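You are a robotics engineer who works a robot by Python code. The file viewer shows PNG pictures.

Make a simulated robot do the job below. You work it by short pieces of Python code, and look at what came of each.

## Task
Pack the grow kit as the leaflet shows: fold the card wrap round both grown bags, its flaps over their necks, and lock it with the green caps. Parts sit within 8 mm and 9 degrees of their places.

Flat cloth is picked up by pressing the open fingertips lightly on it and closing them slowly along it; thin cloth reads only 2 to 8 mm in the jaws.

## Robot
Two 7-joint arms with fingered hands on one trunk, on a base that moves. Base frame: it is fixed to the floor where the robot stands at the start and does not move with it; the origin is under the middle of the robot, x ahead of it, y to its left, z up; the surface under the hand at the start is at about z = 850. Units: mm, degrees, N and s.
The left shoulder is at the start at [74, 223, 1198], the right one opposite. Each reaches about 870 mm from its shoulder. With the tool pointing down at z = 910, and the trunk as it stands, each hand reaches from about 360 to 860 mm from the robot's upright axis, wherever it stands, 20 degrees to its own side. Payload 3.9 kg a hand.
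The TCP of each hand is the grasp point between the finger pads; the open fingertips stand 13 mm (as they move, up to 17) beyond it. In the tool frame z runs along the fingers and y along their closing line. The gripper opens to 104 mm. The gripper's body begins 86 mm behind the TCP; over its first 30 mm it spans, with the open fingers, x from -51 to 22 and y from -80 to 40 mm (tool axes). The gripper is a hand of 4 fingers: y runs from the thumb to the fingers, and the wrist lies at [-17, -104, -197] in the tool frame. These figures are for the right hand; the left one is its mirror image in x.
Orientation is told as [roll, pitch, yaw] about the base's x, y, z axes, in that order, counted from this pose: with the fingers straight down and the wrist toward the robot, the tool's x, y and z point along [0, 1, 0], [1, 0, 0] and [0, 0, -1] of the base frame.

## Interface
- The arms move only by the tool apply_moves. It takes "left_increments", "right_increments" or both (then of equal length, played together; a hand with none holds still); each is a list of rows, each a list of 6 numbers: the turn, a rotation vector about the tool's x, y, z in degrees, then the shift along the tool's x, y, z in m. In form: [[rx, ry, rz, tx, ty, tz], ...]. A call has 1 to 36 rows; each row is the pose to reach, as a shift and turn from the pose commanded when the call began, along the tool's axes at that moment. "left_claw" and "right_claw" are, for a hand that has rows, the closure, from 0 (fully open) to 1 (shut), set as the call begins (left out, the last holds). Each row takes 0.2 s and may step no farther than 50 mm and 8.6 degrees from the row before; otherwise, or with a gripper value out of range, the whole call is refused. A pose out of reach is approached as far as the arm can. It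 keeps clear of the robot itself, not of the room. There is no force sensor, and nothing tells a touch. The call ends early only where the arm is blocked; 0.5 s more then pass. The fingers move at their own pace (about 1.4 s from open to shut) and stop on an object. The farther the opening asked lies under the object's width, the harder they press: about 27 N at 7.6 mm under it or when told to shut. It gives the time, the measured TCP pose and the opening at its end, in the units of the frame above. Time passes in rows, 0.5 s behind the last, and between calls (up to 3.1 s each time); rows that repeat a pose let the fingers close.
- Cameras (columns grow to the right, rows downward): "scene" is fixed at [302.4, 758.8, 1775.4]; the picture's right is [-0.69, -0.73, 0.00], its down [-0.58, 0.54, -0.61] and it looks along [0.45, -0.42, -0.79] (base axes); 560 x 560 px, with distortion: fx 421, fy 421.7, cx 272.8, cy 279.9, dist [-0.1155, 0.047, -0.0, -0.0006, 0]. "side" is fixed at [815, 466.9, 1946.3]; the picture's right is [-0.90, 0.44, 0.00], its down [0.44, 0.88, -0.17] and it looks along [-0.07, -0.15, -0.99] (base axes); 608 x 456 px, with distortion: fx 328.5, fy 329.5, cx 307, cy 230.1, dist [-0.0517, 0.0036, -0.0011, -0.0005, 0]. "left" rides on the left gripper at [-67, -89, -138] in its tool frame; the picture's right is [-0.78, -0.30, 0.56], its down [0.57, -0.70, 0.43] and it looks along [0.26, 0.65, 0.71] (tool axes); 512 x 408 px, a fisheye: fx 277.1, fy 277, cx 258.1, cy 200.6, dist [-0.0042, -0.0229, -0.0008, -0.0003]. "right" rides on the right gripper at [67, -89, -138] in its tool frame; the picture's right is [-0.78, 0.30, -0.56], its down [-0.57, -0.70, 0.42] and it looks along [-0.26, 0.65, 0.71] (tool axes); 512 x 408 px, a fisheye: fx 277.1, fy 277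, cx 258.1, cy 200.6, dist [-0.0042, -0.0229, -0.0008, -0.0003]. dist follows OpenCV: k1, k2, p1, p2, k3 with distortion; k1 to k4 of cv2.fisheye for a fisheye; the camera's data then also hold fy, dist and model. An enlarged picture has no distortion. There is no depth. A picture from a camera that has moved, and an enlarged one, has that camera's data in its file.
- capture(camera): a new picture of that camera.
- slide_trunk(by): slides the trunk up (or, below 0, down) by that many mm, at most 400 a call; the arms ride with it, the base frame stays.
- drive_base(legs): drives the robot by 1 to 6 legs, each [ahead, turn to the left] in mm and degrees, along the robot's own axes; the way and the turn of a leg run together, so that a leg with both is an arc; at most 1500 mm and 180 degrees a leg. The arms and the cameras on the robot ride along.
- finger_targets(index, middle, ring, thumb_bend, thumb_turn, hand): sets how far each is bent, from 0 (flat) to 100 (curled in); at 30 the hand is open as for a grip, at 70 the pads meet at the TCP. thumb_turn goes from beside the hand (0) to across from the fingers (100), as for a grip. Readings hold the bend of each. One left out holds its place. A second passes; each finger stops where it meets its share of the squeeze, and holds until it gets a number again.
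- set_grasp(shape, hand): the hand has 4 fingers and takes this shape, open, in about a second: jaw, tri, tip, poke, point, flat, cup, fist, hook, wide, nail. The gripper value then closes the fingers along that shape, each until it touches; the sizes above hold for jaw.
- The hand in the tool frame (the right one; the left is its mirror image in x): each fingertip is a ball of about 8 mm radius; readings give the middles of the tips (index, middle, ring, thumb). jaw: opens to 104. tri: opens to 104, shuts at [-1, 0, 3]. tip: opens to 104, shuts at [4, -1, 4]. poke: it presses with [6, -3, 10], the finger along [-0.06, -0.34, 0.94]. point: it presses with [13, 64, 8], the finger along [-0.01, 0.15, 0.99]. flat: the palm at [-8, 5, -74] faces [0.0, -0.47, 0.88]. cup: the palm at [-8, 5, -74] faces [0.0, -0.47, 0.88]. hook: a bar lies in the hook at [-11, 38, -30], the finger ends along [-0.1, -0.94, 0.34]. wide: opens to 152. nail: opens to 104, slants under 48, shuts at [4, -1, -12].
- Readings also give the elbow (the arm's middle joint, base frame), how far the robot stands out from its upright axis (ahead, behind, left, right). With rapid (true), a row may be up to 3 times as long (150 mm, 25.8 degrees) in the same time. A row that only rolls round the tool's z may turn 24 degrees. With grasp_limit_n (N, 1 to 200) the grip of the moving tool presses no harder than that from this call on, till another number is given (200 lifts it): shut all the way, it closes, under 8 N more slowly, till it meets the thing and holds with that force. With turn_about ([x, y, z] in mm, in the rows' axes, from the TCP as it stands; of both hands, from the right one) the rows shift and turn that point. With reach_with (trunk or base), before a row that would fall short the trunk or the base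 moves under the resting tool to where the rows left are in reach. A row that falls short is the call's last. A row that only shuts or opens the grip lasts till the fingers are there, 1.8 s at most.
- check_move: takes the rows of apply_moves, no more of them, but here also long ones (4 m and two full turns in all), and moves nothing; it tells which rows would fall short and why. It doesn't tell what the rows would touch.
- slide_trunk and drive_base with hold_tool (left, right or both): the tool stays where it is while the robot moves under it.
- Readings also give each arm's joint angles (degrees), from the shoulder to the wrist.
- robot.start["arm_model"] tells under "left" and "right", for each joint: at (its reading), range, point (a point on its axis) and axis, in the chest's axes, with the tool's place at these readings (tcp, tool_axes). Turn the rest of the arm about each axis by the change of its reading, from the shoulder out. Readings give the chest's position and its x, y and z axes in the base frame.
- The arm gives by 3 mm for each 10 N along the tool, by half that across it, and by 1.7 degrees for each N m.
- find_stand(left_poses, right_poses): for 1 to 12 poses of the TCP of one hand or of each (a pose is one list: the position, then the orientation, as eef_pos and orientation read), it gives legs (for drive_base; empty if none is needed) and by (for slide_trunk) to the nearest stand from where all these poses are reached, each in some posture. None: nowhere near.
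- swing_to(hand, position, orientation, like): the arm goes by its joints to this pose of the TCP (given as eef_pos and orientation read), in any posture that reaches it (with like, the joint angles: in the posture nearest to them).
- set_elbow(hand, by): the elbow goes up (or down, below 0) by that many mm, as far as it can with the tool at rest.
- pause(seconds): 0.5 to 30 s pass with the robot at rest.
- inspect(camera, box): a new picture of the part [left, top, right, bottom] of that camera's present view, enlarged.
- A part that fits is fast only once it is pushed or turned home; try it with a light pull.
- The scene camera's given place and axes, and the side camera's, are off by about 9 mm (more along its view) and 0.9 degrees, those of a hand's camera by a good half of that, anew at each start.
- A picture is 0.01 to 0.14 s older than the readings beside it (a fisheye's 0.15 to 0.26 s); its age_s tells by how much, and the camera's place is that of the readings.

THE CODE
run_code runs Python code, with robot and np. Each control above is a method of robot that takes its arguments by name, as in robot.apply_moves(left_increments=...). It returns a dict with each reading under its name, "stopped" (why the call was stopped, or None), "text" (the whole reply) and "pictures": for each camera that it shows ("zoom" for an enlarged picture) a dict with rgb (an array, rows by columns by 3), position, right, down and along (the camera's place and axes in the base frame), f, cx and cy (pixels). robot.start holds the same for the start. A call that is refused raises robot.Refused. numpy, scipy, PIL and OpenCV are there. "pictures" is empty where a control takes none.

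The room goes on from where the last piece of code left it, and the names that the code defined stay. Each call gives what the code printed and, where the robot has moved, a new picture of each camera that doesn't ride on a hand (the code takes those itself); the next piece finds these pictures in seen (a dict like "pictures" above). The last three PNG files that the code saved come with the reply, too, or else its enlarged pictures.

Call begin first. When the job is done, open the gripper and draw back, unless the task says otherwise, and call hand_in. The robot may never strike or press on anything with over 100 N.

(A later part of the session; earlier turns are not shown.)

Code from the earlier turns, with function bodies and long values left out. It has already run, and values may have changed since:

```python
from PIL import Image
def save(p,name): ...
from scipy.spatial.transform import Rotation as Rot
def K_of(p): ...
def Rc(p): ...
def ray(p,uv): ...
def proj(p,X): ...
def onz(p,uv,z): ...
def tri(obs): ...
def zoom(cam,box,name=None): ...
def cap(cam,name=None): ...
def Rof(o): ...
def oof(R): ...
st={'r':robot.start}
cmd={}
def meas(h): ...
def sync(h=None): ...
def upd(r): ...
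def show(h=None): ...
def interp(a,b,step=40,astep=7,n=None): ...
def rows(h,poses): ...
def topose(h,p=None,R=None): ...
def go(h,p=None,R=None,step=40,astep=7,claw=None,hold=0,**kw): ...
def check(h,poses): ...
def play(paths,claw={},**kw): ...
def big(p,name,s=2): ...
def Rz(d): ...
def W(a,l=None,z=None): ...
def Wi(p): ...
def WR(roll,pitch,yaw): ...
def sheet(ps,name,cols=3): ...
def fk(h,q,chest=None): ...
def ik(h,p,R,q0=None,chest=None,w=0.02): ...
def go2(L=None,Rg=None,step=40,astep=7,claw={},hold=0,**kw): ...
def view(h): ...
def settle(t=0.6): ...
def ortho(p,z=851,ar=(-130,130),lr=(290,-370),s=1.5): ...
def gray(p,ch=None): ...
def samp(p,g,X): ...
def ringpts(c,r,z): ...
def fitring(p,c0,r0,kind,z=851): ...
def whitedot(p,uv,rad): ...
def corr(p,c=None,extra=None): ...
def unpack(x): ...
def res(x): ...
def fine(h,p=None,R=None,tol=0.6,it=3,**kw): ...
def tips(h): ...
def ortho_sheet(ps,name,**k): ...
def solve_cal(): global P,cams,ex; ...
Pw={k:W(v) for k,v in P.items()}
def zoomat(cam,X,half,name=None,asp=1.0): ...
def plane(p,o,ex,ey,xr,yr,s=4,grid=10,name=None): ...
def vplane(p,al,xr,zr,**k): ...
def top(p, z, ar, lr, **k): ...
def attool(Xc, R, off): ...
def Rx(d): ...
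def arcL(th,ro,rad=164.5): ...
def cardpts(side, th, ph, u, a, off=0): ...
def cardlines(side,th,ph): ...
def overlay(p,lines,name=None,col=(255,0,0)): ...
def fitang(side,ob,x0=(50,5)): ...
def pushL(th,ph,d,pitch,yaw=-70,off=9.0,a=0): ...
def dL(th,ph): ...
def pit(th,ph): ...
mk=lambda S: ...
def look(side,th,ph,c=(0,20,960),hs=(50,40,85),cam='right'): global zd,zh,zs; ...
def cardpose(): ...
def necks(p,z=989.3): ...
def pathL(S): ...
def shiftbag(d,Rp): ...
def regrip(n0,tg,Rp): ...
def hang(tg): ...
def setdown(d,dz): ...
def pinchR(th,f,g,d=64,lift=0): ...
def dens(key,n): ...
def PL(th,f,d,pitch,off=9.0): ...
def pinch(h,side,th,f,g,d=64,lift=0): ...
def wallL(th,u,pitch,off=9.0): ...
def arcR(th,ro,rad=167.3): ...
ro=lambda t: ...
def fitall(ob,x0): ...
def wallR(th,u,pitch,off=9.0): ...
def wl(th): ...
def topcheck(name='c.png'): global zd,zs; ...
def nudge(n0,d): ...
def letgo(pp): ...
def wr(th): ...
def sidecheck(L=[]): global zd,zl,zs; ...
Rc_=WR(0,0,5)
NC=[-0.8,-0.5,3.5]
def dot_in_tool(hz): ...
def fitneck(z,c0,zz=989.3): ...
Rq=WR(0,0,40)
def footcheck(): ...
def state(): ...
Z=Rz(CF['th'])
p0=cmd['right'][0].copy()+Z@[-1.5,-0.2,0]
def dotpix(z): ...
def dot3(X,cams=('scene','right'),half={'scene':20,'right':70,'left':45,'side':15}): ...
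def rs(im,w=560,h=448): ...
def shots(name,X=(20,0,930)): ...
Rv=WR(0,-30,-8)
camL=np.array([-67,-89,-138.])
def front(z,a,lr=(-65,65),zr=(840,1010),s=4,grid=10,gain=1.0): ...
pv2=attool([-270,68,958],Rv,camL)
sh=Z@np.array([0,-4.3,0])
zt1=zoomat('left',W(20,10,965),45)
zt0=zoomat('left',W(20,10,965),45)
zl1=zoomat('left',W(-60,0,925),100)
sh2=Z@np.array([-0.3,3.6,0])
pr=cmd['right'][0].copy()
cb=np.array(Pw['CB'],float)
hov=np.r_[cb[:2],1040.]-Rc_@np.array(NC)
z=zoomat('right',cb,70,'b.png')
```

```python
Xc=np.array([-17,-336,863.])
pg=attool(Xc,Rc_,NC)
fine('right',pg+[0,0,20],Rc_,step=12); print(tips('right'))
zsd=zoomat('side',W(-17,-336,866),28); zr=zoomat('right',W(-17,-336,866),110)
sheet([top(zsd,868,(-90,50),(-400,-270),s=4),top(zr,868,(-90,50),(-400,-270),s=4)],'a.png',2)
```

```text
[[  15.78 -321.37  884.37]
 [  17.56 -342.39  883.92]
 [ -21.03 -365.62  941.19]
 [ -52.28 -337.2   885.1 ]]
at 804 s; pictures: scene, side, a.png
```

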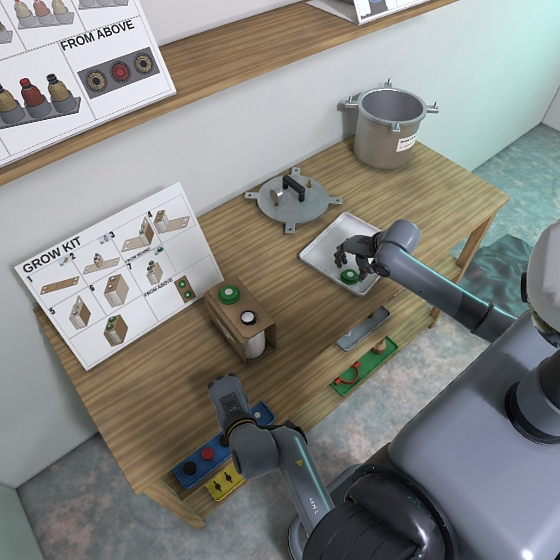

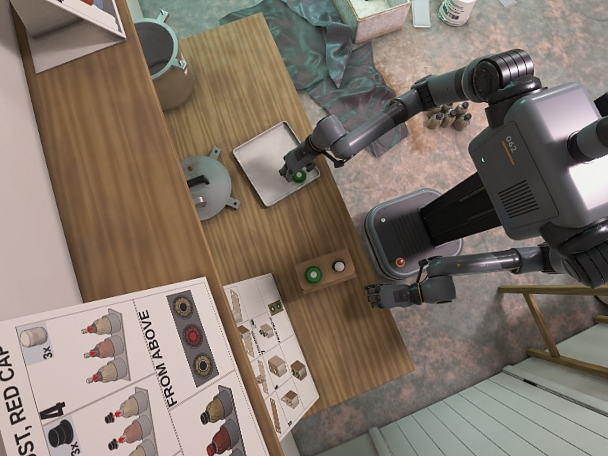

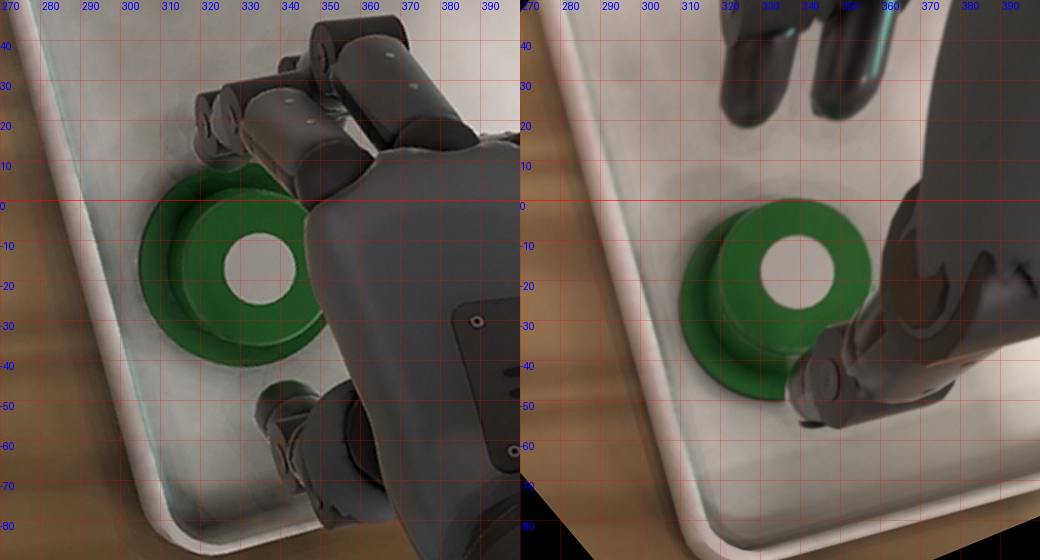

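```python
fine('right',pg+[0,0,-0.3],Rc_,step=5); print(tips('right'))
go('right',claw=1,hold=6,grasp_limit_n=25); print(st['r']['right_finger_gap'],tips('right'),st['r']['right_fingertips'])
go('right',pg+[0,0,24],Rc_,step=6); go('right',pg+[0,0,60],Rc_,step=18); settle(0.5)
print(st['r']['right_finger_gap'],st['r']['right_fingertips'])
for hz in (0,2):
    z,c,ax,an=dot_in_tool(hz); print(hz,c,ax,an)
Image.fromarray(z['rgb']).save('a.png')
zoomat('scene',meas('right')[0],25,'b.png');
```

```text
[[  16.06 -321.81  861.92]
 [  18.92 -343.74  862.06]
 [ -19.97 -365.69  919.96]
 [ -51.28 -337.77  863.66]]
27.5 [[   1.63 -324.24  863.28]
 [   7.01 -344.04  863.32]
 [ -20.89 -365.5   927.05]
 [ -44.74 -337.92  863.6 ]] [[9.0, 19.2, 3.7], [-11.2, 22.8, 3.7], [-30.2, -6.9, -60.0], [-0.5, -28.2, 3.4]]
29.2 [[9.0, 19.2, 3.7], [-11.3, 22.8, 4.7], [-29.3, -5.2, -64.2], [-0.5, -28.2, 3.4]]
0 [-4.13 -2.93] [17.97 18.24] 145
2 [-5.22 -1.59] [18.35 18.59] 149
at 813 s; pictures: scene, side, a.png, b.png
```

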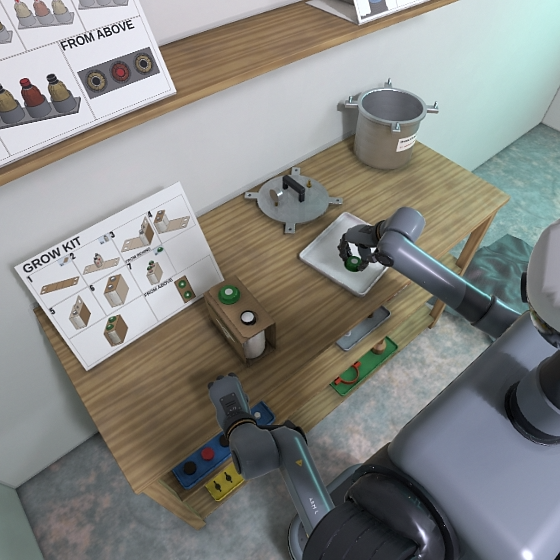

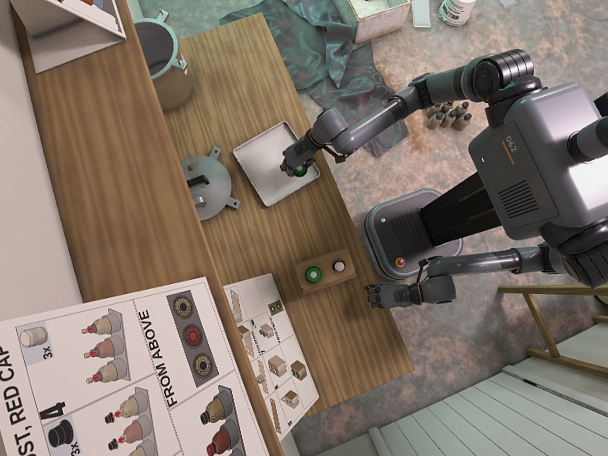

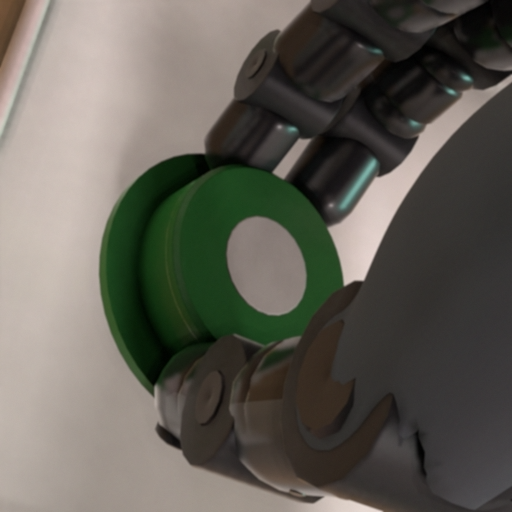

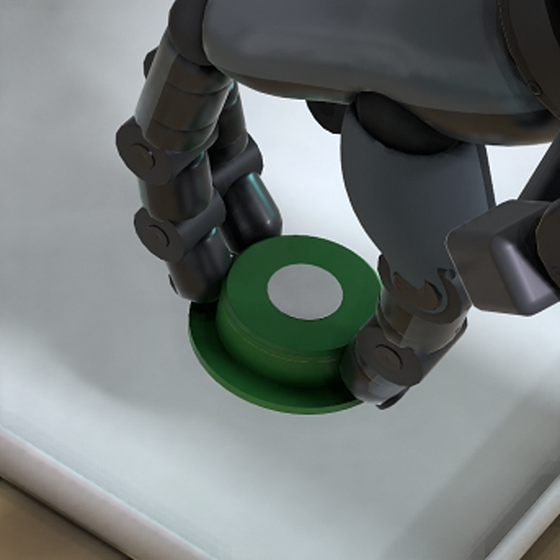

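```python
pv3=attool([-270,25,994],Rv,camL)
go('left',pv2+[0,0,34],Rv,step=15); go('left',pv3,Rv,step=15); settle(0.6)
zn=zoomat('left',W(-41,5,990),40); Image.fromarray(front(zn,-41,(-45,55),(960,1030),s=8,gain=1.4)).save('c.png')
zd=zoomat('side',W(0,-10,950),42); NK=necks(zd)[1]; print('neck side',NK,fitneck(zd,NK))
zs=zoomat('scene',W(-41,5,989),20); print('neck scene',fitneck(zs,NK))
OFF=np.array([-4.2,-3.0,-0.5])
go('right',np.r_[cmd['right'][0][:2],1045],Rc_,step=30)
ph=attool([NK[0],NK[1],1025],Rq,OFF)
print(check('right',interp(cmd['right'],(ph+[0,0,20],Rq))))
go('right',ph+[0,0,20],Rq,step=30); fine('right',ph,Rq,step=10); show()
print(dot3([NK[0],NK[1],1025]), st['r']['right_fingertips'])
for hz in (0,):
    z,c,ax,an=dot_in_tool(hz); print(hz,c,ax,an)
zn=zoomat('left',W(-41,5,1000),45); Image.fromarray(front(zn,-41,(-45,55),(960,1040),s=8,gain=1.4)).save('a.png')
zoomat('scene',W(-41,5,1005),25,'b.png');
```

```text
neck side [-41.   5.] [-42.55   4.9 ]
neck scene [-40.05   4.94]
every row is in reach
right fingertips at the last pose, as now bent (base frame): [[715.0, 492.0, 1038.0], [727.0, 476.0, 1037.0], [713.0, 446.0, 1107.0], [678.0, 459.0, 1039.0]]
left pos [637.8, 545.9, 918.8] ori [0.0, -30.4, -17.3] gap 0.1 | err [ 0.16  0.45 -0.19] | elbow [143.1, 740.4, 1028.5] q [-27.8, 10.9, -30.7, 120.6, -30.3, -27.2, 29.5]
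right pos [700.4, 473.1, 1024.2] ori [-0.2, 0.1, 30.7] gap 28.4 | err [-1.03 -0.21 -0.3 ] | elbow [386.2, 198.4, 1066.1] q [32.3, 14.7, -41.0, 109.8, 21.9, -84.8, 22.3]
(array([ -40.93,    6.27, 1022.27]), [0.6, 0.6], [[-23.3, -2.7], [-13.7, 6.1]]) [[9.0, 19.2, 3.7], [-10.1, 22.9, 4.5], [-29.3, -5.2, -64.2], [-1.4, -27.7, 3.1]]
0 [-3.37 -1.81] [17.72 18.06] 137
at 824 s; pictures: scene, side, c.png, a.png, b.png
```

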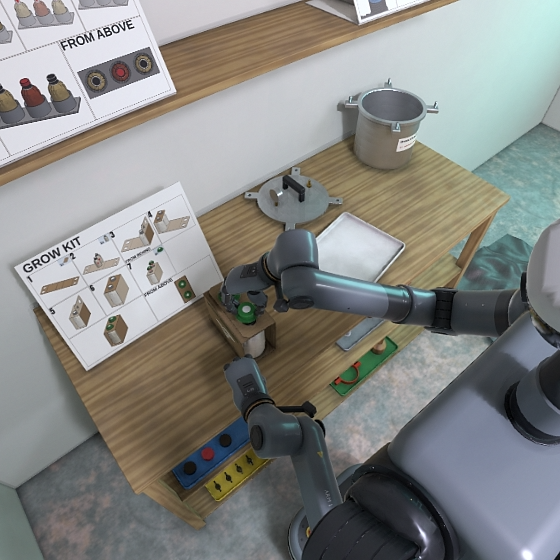

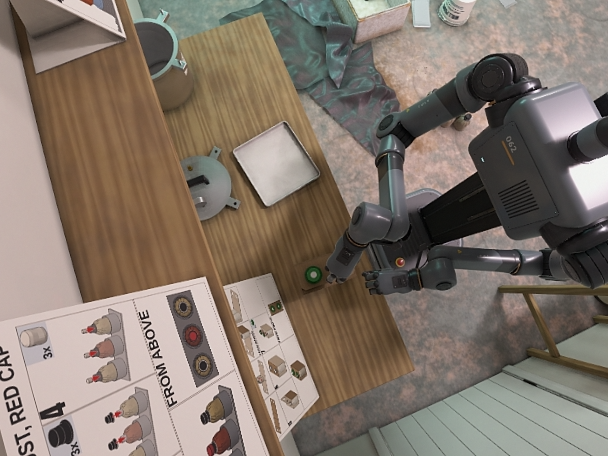

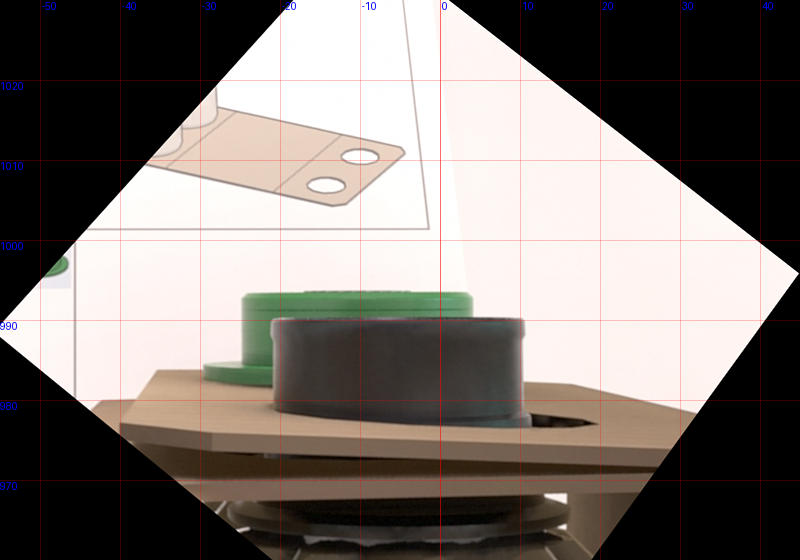

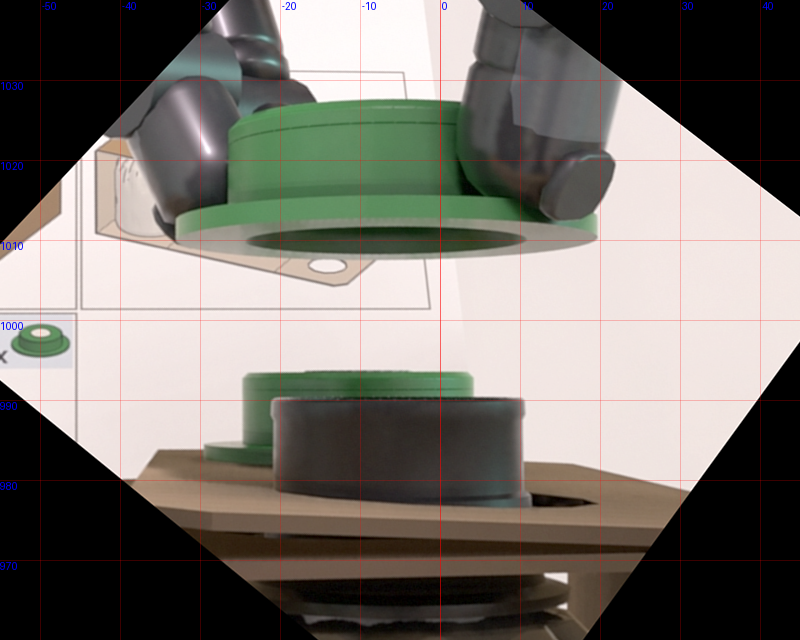

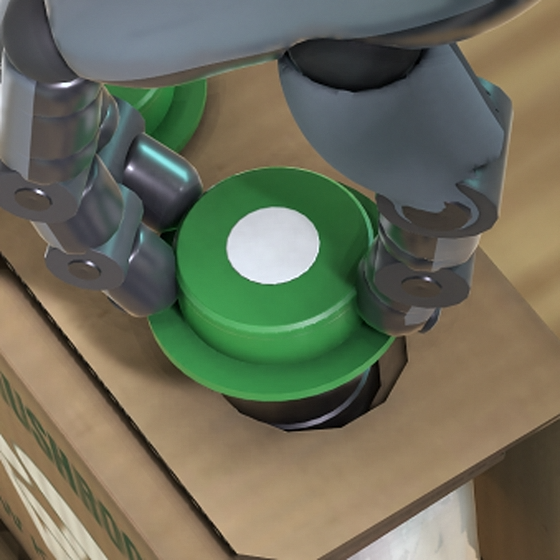

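```python
def scenedot(X,zz):
    z=zoomat('scene',W(X),20); uv=proj(corr(z),W(X)); d=min(dotpix(z),key=lambda d:np.linalg.norm(d-uv)); return Wi(onz(corr(z),d,zz)).round(2)
print('dot at 1025.1',scenedot([-41,6,1025],1025.1), Wi(meas('right')[0]))
m0=meas('right')[0]
p1=m0+Z@np.array([0,-1.4,-17.])
fine('right',p1,Rq,step=6,tol=0.5); print(Wi(meas('right')[0]),st['r']['right_fingertips'])
print('dot at 1008.1',scenedot([-41,5,1008],1008.1), dot3([-41,5,1008]))
zn=zoomat('left',W(-41,5,995),40); Image.fromarray(front(zn,-41,(-35,45),(965,1020),s=10,gain=1.4,grid=5)).save('a.png')
zoomat('scene',W(-41,5,995),22,'b.png'); zoomat('right',W(-41,5,995),75,'c.png');
```

```text
dot at 1025.1 [ -43.18    7.57 1025.1 ] [ -42.38    9.77 1024.2 ]
[ -42.46    7.13 1008.5 ] [[9.0, 19.2, 3.7], [-10.1, 22.9, 4.5], [-29.3, -5.2, -64.2], [-1.4, -27.7, 3.1]]
dot at 1008.1 [ -43.14    5.16 1008.1 ] (array([ -44.62,    5.89, 1010.91]), [0.2, 0.2], [[-33.5, 0.1], [-27.6, 5.9]])
at 828 s; pictures: scene, side, a.png, b.png, c.png
```

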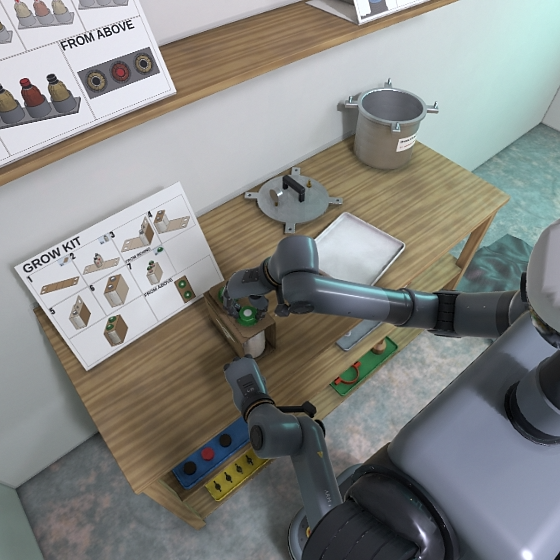

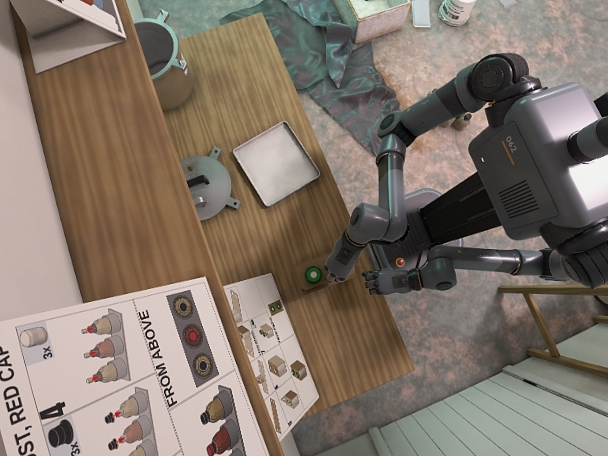

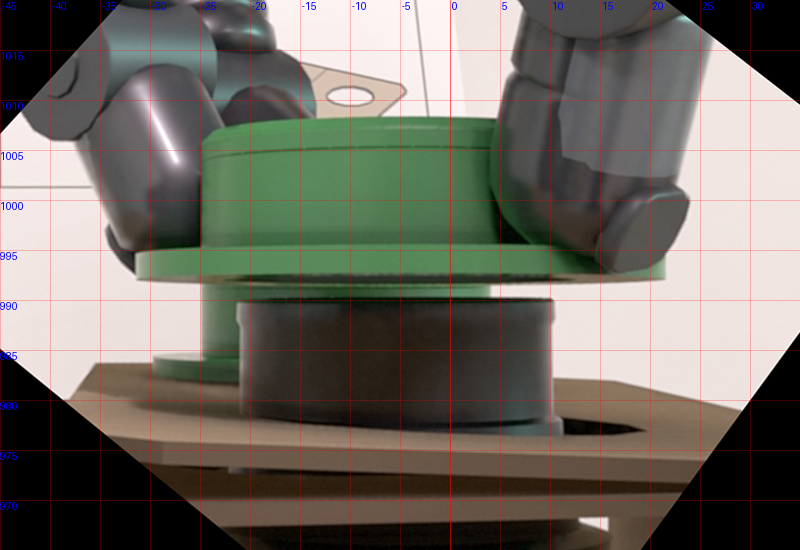

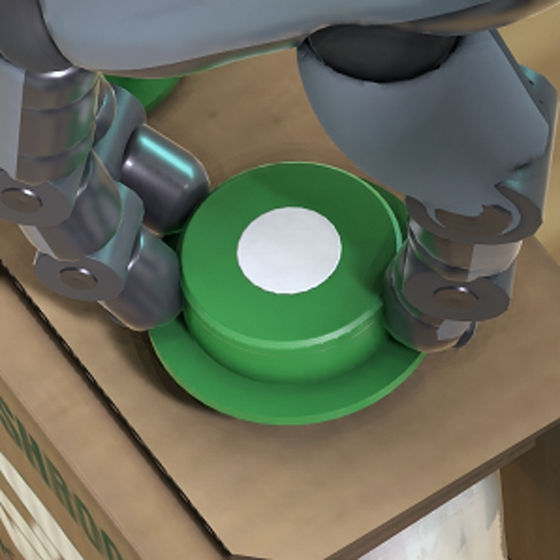

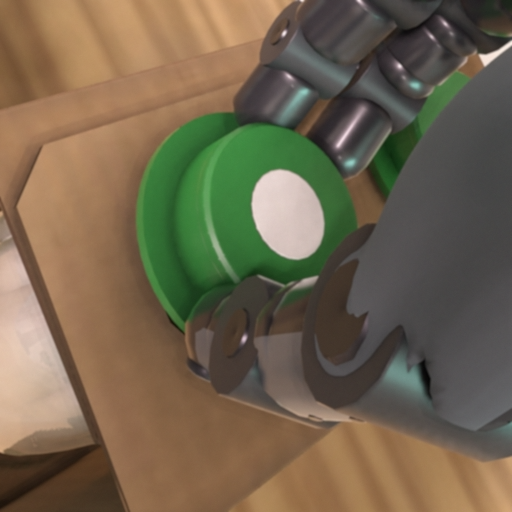

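```python
p2=cmd['right'][0]+Z@np.array([1.8,0.4,0])
go('right',p2,Rq,step=1); settle(0.5); print(Wi(meas('right')[0]), scenedot([-41,5,1007],1006.4))
go('right',p2-[0,0,7],Rq,step=1.5); settle(0.5); print(Wi(meas('right')[0]), meas('right')[0]-cmd['right'][0], scenedot([-41,5,1000],999.4),st['r']['right_fingertips'])
zn=zoomat('left',W(-41,5,990),40); Image.fromarray(front(zn,-41,(-35,45),(960,1015),s=10,gain=1.4,grid=5)).save('a.png')
```

```text
[ -41.51    9.41 1008.  ] [ -41.9     5.85 1006.4 ]
[ -39.49   10.05 1001.  ] [1.29 1.08 0.8 ] [-40.34   5.42 999.4 ] [[9.0, 19.2, 3.7], [-11.0, 22.5, 4.1], [-29.3, -5.2, -64.2], [-0.3, -27.2, 3.4]]
at 831 s; pictures: scene, side, a.png
```

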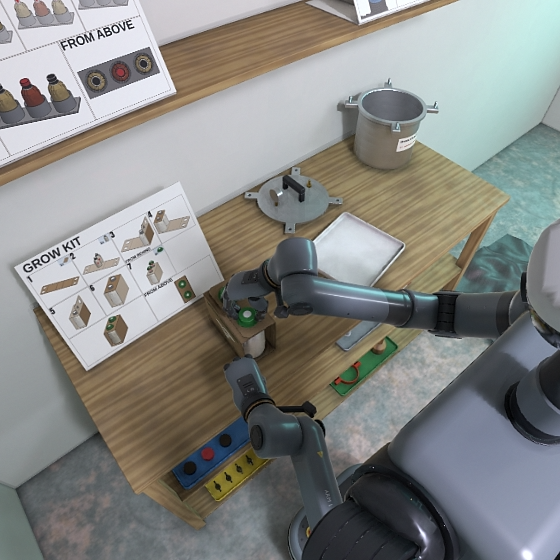

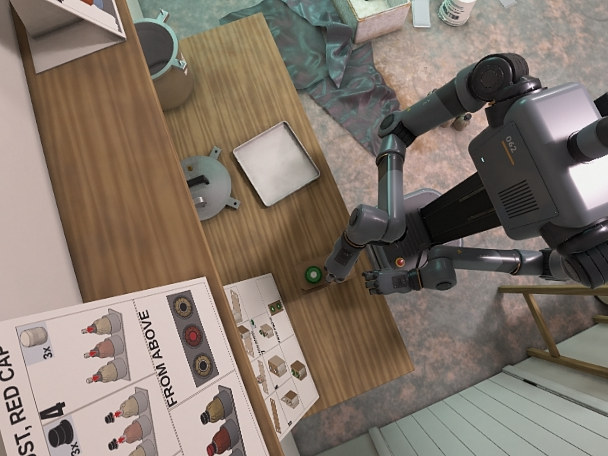

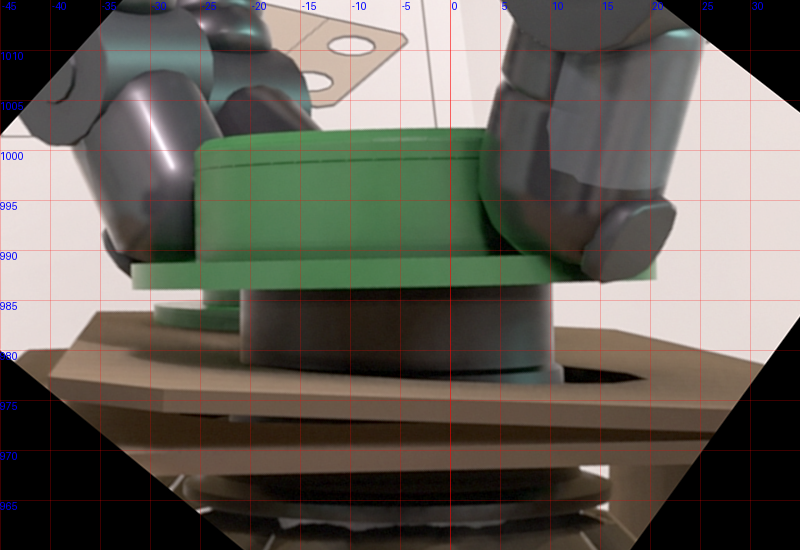

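```python
ims=[]
for d in (11,15,18,21,24):
    go('right',p2-[0,0,d],Rq,step=1.5); settle(0.5)
    print(d,Wi(meas('right')[0]), (meas('right')[0]-cmd['right'][0]).round(1), np.array(st['r']['right_fingertips'])[[0,1,3],2])
    if d>=15:
        zn=zoomat('left',W(-41,5,985),40); ims.append(front(zn,-41,(-35,45),(960,1005),s=7,gain=1.4,grid=5))
sheet(ims,'a.png',2)
```

```text
11 [-40.55   7.85 996.4 ] [-0.1 -0.9  0.2] [3.7 4.1 3.4]
15 [-39.59   9.42 994.2 ] [1.1 0.5 2. ] [3.7 4.1 2.6]
18 [-39.29   9.47 994.  ] [1.4 0.5 4.8] [3.7 4.1 2.8]
21 [-39.41   9.55 994.1 ] [1.3 0.6 7.9] [3.7 4.1 2.8]
24 [-39.44   9.75 993.9 ] [ 1.3  0.8 10.7] [3.7 4.1 2.8]
at 837 s; pictures: scene, side, a.png
```

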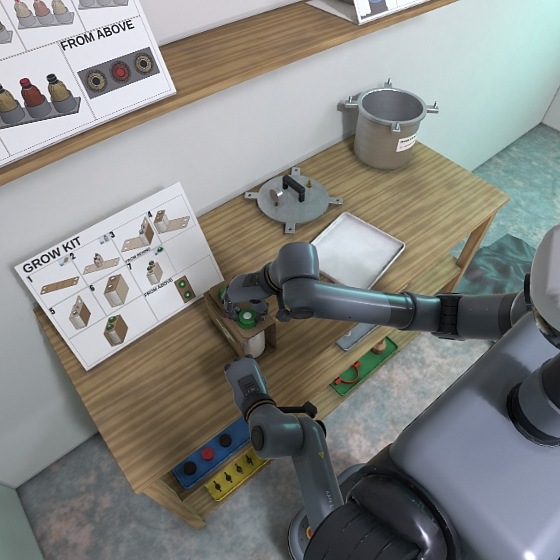

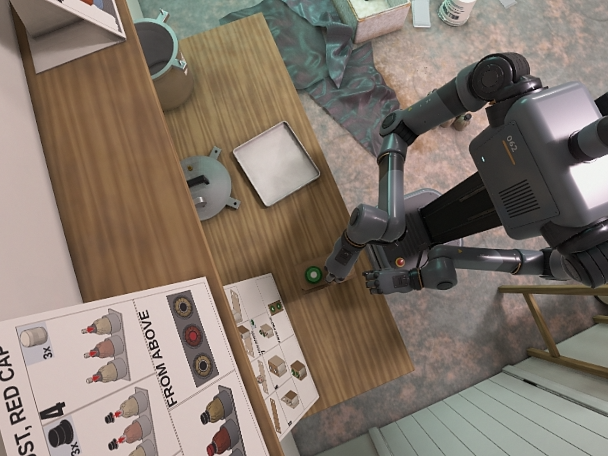

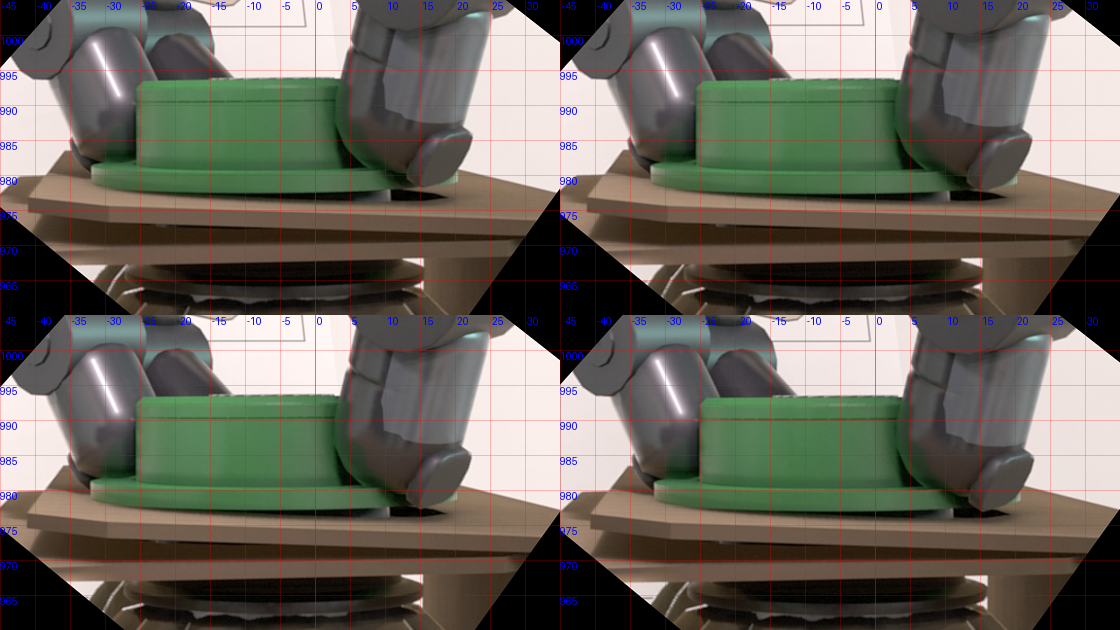

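```python
go('right',p2-[0,0,12.5],Rq,step=2); settle(0.6); print(Wi(meas('right')[0]), (meas('right')[0]-cmd['right'][0]).round(1))
za=zoomat('left',W(-60,0,925),105)
go('right',p2-[0,0,7.5],Rq,step=1.5); settle(0.6); print(Wi(meas('right')[0]), (meas('right')[0]-cmd['right'][0]).round(1))
zb=zoomat('left',W(-60,0,925),105)
go('right',p2-[0,0,13],Rq,step=1.5); settle(0.6); print(Wi(meas('right')[0]), (meas('right')[0]-cmd['right'][0]).round(1))
sheet([front(za,-82.5,gain=1.6),front(zb,-82.5,gain=1.6)],'a.png',2)
```

```text
[-39.92   9.57 994.7 ] [0.8 0.7 0. ]
[-39.73   7.78 999.4 ] [ 0.7 -1.1 -0.3]
[-40.1    8.83 994.6 ] [ 0.5 -0.   0.4]
at 843 s; pictures: scene, side, a.png
```

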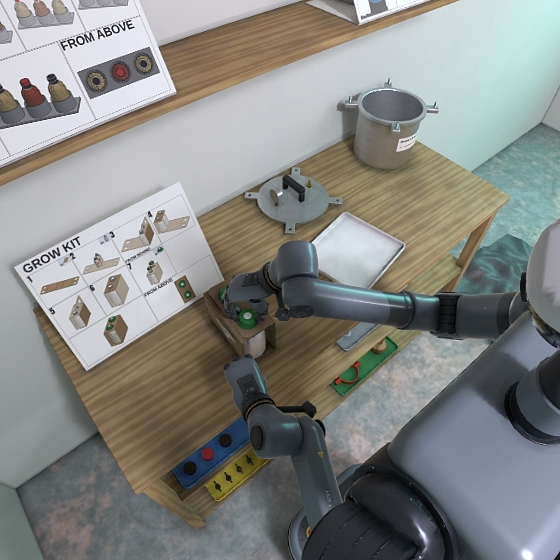

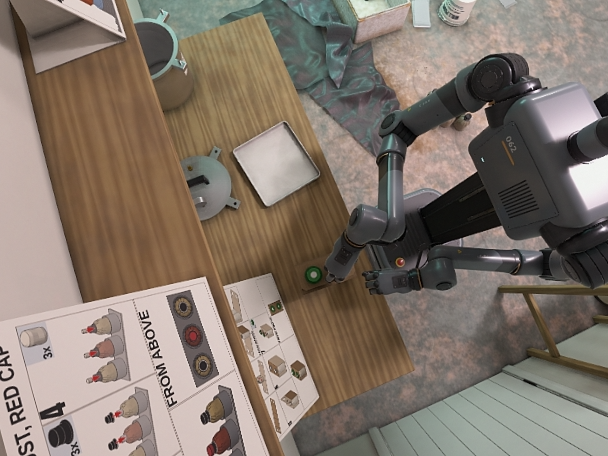

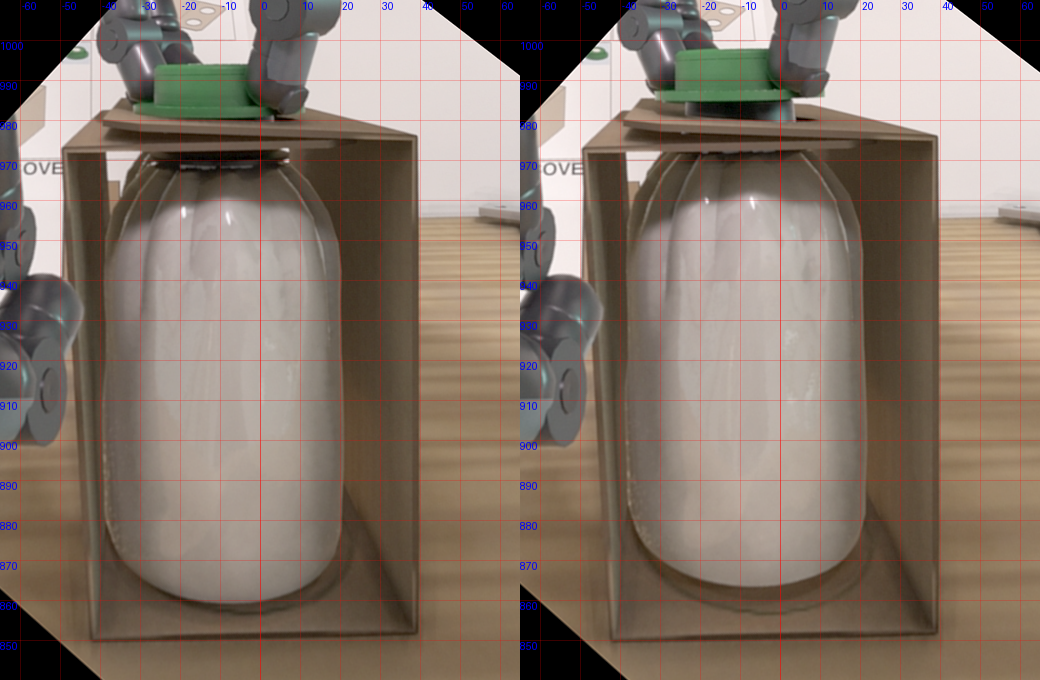

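```python
go('left',pv3+Z@np.array([-10,70,10.]),Rv,step=20)
go('left',W(-110,210,1010),Rv,step=30)
upd(robot.set_grasp(shape='poke',hand='left')); print(st['r']['left_fingertips'])
f=np.array([0.06,-0.34,0.94]); f/=np.linalg.norm(f)
d=Z@np.array([-0.22,-0.2,-1]); d/=np.linalg.norm(d)
R0=WR(0,0,-80); v=R0@f; ax=np.cross(v,d); Rp=Rot.from_rotvec(ax/np.linalg.norm(ax)*np.arccos(v@d)).as_matrix()@R0
TP=np.array(st['r']['left_fingertips'][0])
FC=np.array([39.5,5.5,992.5])
pp=attool(FC+[0,0,8],Rp,TP)
wA=(pp+Z@np.array([10,150,30.]),Rp); wB=(pp+Z@np.array([10,40,25.]),Rp); wC=(pp+[0,0,10],Rp)
path=interp(cmd['left'],wA)+interp(wA,wB)+interp(wB,wC)+interp(wC,(pp-[0,0,6],Rp))
print(check('left',path))
for nm,o in dict(wrist=[17,-104,-197],cam=[-67,-89,-138],b1=[-22,40,-86],b2=[51,40,-86],kn=[-22,42,-45],th=[0,-56,-15]).items(): print(nm,Wi(pp+Rp@np.array(o,float)))
pR,RR=meas('right')
for nm,o in dict(b1=[22,40,-86],b2=[-51,40,-86],b3=[-51,40,-116],kn=[22,62,-45],kn2=[-22,62,-45],kn3=[-51,42,-45]).items(): print('R',nm,Wi(pR+RR@np.array(o,float)))
```

```text
[[-7.0, 6.1, 5.2], [10.5, -2.6, -43.9], [29.8, -7.5, -49.3], [-12.3, 0.4, -36.2]]
every row is in reach
left fingertips at the last pose, as now bent (base frame): [[780.0, 456.0, 994.0], [808.0, 487.0, 1026.0], [827.0, 494.0, 1022.0], [784.0, 481.0, 1027.0]]
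wrist [  65.46  206.65 1112.07]
cam [ -19.45  149.56 1094.96]
b1 [  51.64   21.84 1096.82]
b2 [ 120.17   33.94 1074.76]
kn [  44.94   -1.09 1063.43]
th [ 31.32  69.23 986.9 ]
R b1 [   2.2    -6.42 1081.02]
R b2 [ -52.98  -54.22 1080.65]
R b3 [ -53.2   -54.2  1110.64]
R kn [  16.9   -23.07 1040.14]
R kn2 [ -16.35  -51.88 1039.91]
R kn3 [ -51.37  -55.75 1039.66]
at 847 s; pictures: scene, side
```

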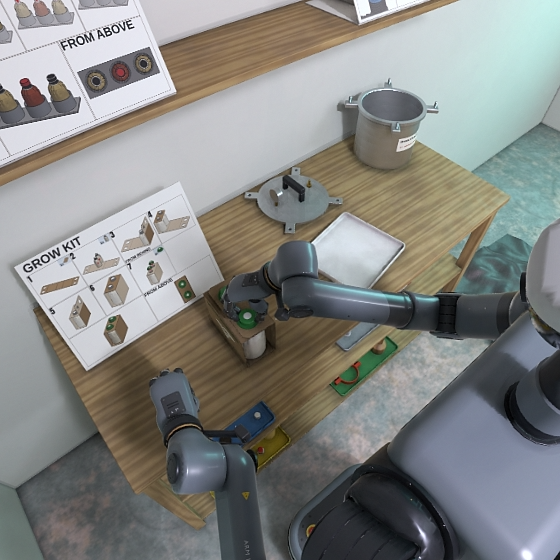

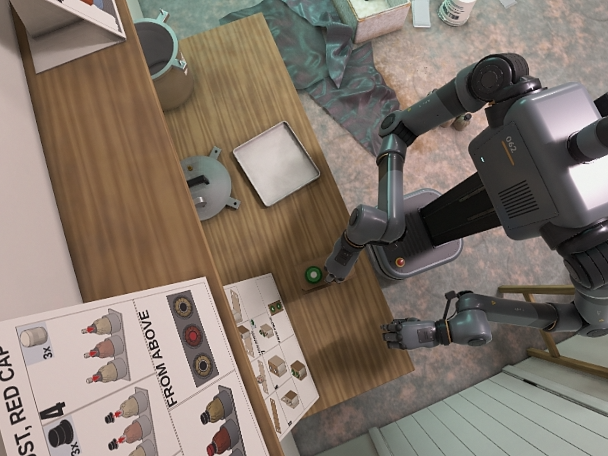

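```python
Rl80=R0.copy()
R0=np.array([[0,1,0],[1,0,0],[0,0,-1.]]).T
print(np.abs(WR(0,0,40)-Rq).max(), np.abs(WR(0,0,-80)-Rl80).max()); show()
pR,RR=meas('right')
for nm,o in dict(b1=[22,40,-86],b2=[-51,40,-86],b3=[-51,40,-116],kn=[22,62,-45],kn2=[-22,62,-45],kn3=[-51,42,-45]).items(): print('R',nm,Wi(pR+RR@np.array(o,float)))
print(tips('right'))
```

```text
0.0 0.0
left pos [664.7, 682.2, 1008.3] ori [0.2, -30.4, -17.3] gap 0.1 | err [-1.36  0.57 -1.7 ] | elbow [174.3, 889.7, 1087.5] q [-27.4, 41.2, -11.8, 136.3, 0.4, -32.4, 33.2]
right pos [702.7, 472.3, 994.7] ori [-0.3, -0.3, 30.9] gap 28.0 | err [0.69 0.48 0.5 ] | elbow [373.2, 196.9, 1056.0] q [29.6, 15.4, -42.5, 108.0, 20.3, -80.0, 21.4]
R b1 [ -24.27   52.03 1080.79]
R b2 [  22.85   -3.72 1081.17]
R b3 [  22.63   -3.7  1111.17]
R kn [  -7.17   66.21 1039.91]
R kn2 [  21.23   32.61 1040.14]
R kn3 [  24.68   -2.45 1040.19]
[[ -30.54   29.36  990.06]
 [ -15.7    15.84  989.68]
 [ -25.52  -16.34 1059.02]
 [ -59.48   -9.23  991.87]]
at 847 s; pictures: none, as the robot has not moved
```

```python
fdir=np.array([0.06,-0.34,0.94]); fdir/=np.linalg.norm(fdir)
dw=Z@np.array([-0.33,-0.12,-1]); dw/=np.linalg.norm(dw)
vv=Rl80@fdir; axx=np.cross(vv,dw); Rp=Rot.from_rotvec(axx/np.linalg.norm(axx)*np.arccos(vv@dw)).as_matrix()@Rl80
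FC=np.array([44,5.5,992.5]); pp=attool(FC+[0,0,8],Rp,TP)
wA=(pp+Z@np.array([0,150,35.]),Rp); wB=(pp+Z@np.array([12,45,25.]),Rp); wC=(pp+[0,0,10],Rp)
pth=interp(cmd['left'],wA)+interp(wA,wB)+interp(wB,wC)+interp(wC,(pp-[0,0,6],Rp))
tx=check('left',pth); print(tx)
for nm,o in dict(wrist=[17,-104,-197],cam=[-67,-89,-138],b1=[-22,40,-86],b2=[51,40,-86],b3=[51,-80,-116],kn=[-22,42,-45],th=[-12,0,-36]).items(): print(nm,Wi(pp+Rp@np.array(o,float)))
if 'every row' in tx:
    go('left',*wA,step=30,astep=6); go('left',*wB,step=20); show('left'); A=shots('a.png',(20,20,1000))
```

```text
every row is in reach
left fingertips at the last pose, as now bent (base frame): [[784.0, 455.0, 994.0], [816.0, 484.0, 1026.0], [834.0, 490.0, 1022.0], [791.0, 477.0, 1029.0]]
wrist [  82.53  196.91 1124.83]
cam [  -3.99  141.11 1112.12]
b1 [  66.27   13.93 1096.02]
b2 [ 132.16   28.05 1067.95]
b3 [  99.68  146.22 1051.15]
kn [  55.99   -6.21 1061.76]
th [  48.44   28.34 1035.41]
left pos [811.8, 506.0, 1024.1] ori [-24.3, -20.7, -78.0] gap 0.1 | err [ 0.69  0.65 -0.99] | elbow [534.2, 759.4, 1182.2] q [55.5, 31.5, -29.3, 52.7, 109.7, -82.3, -52.9]
at 853 s; pictures: scene, side, a.png
```

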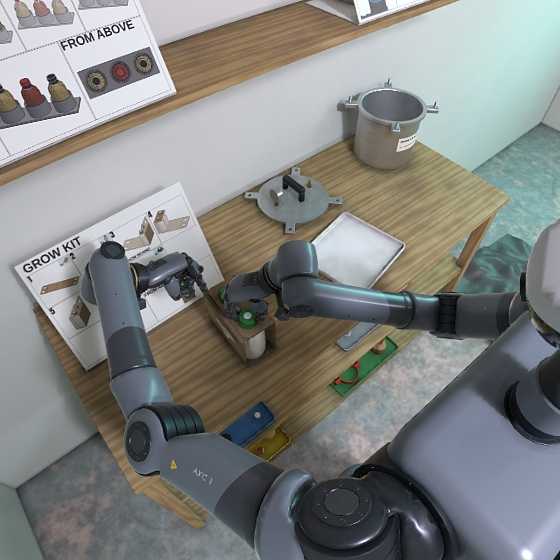

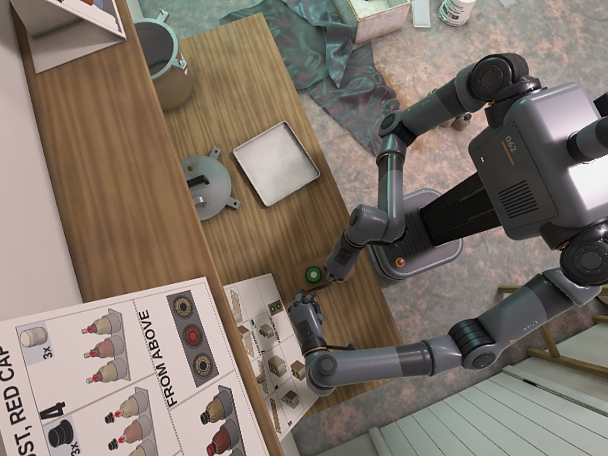

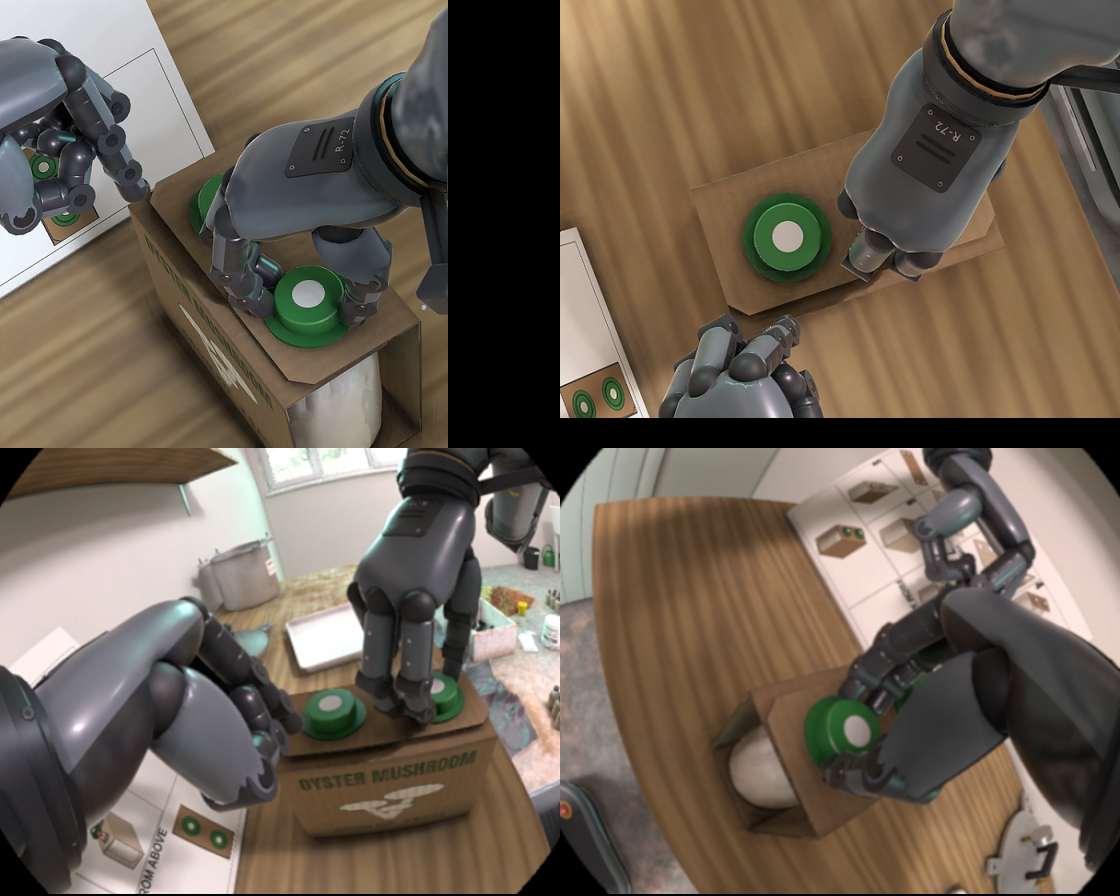

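```python
pp=attool(np.array([42,5.5,1000.5]),Rp,TP)
go('left',pp+[0,0,12],Rp,step=12,grasp_limit_n=200); fine('left',pp+[0,0,5],Rp,step=3); print(tips('left')[0])
for dz in (0,3,6):
    go('left',pp-[0,0,dz],Rp,step=1.5); settle(0.5); print(dz,tips('left')[0],(meas('left')[0]-cmd['left'][0]).round(1),st['r']['left_fingertips'][0])
A=shots('a.png',(0,10,940))
```

```text
[  40.27   11.02 1005.67]
0 [  40.32   11.68 1000.62] [-0.2 -0.3  1.2] [-6.7, -0.5, 3.6]
3 [  40.33   11.59 1000.42] [-0.2 -0.4  4. ] [-6.7, -0.5, 3.6]
6 [  41.31   11.03 1001.22] [ 0.1 -0.   6.8] [-6.6, 1.0, 3.0]
at 860 s; pictures: scene, side, a.png
```

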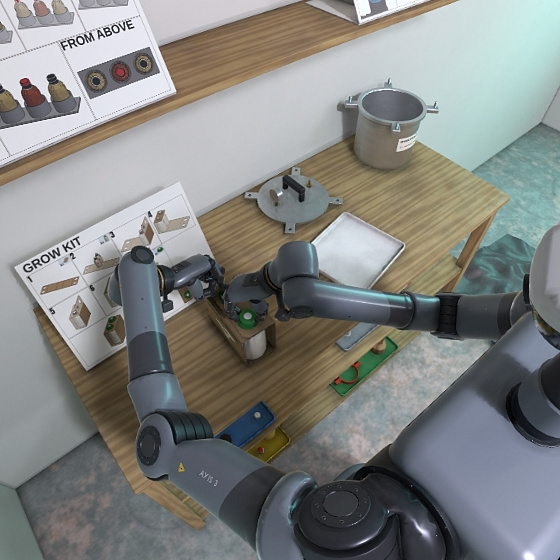

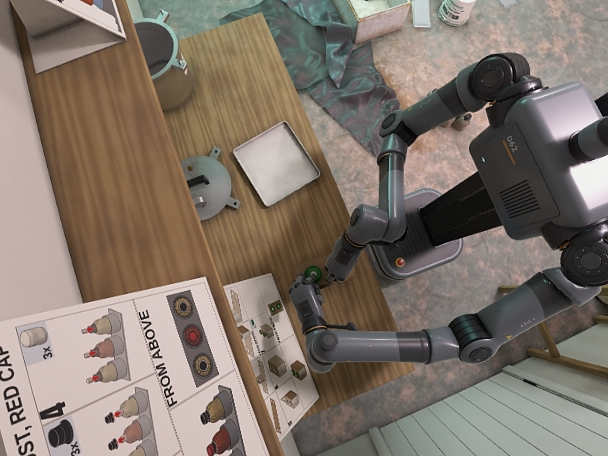

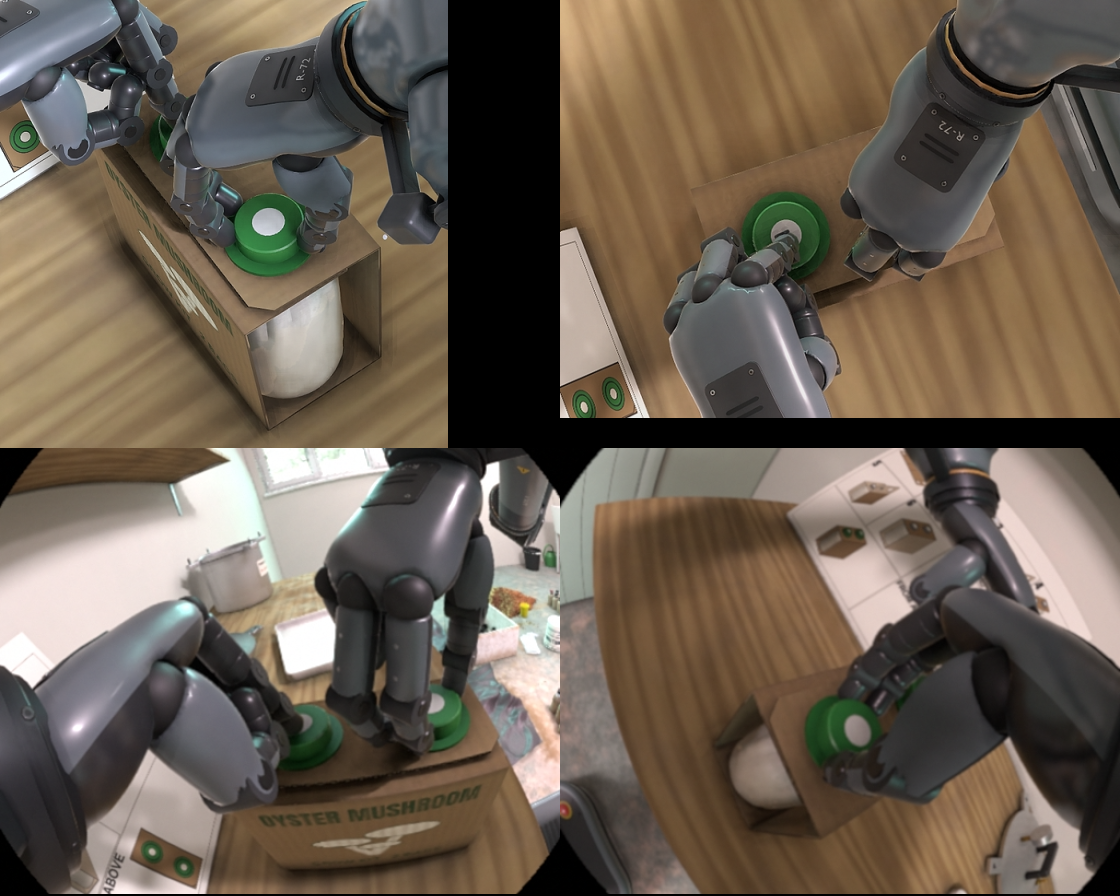

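```python
def sfront(s=4,gain=1.4):
    z=zoomat('scene',W(-70,0,920),36); return front(z,-82.5,(-60,60),(840,1000),s=s,gain=gain)
i0=sfront()
shn=Z@np.array([-0.7,-6.0,0])
go('right',p2-[0,0,9.0],Rq,step=1.5); settle(0.5); print(Wi(meas('right')[0]))
go('right',p2-[0,0,9.0]+shn,Rq,step=0.7); settle(0.8); print(Wi(meas('right')[0]),(meas('right')[0]-cmd['right'][0]).round(1))
i1=sfront()
sheet([i0,i1],'a.png',2); print(tips('left')[0])
```

```text
[-41.48   9.21 998.1 ]
[-42.18   4.84 999.9 ] [-0.6  2.2  1.7]
[  42.92    7.79 1001.69]
at 865 s; pictures: scene, side, a.png
```

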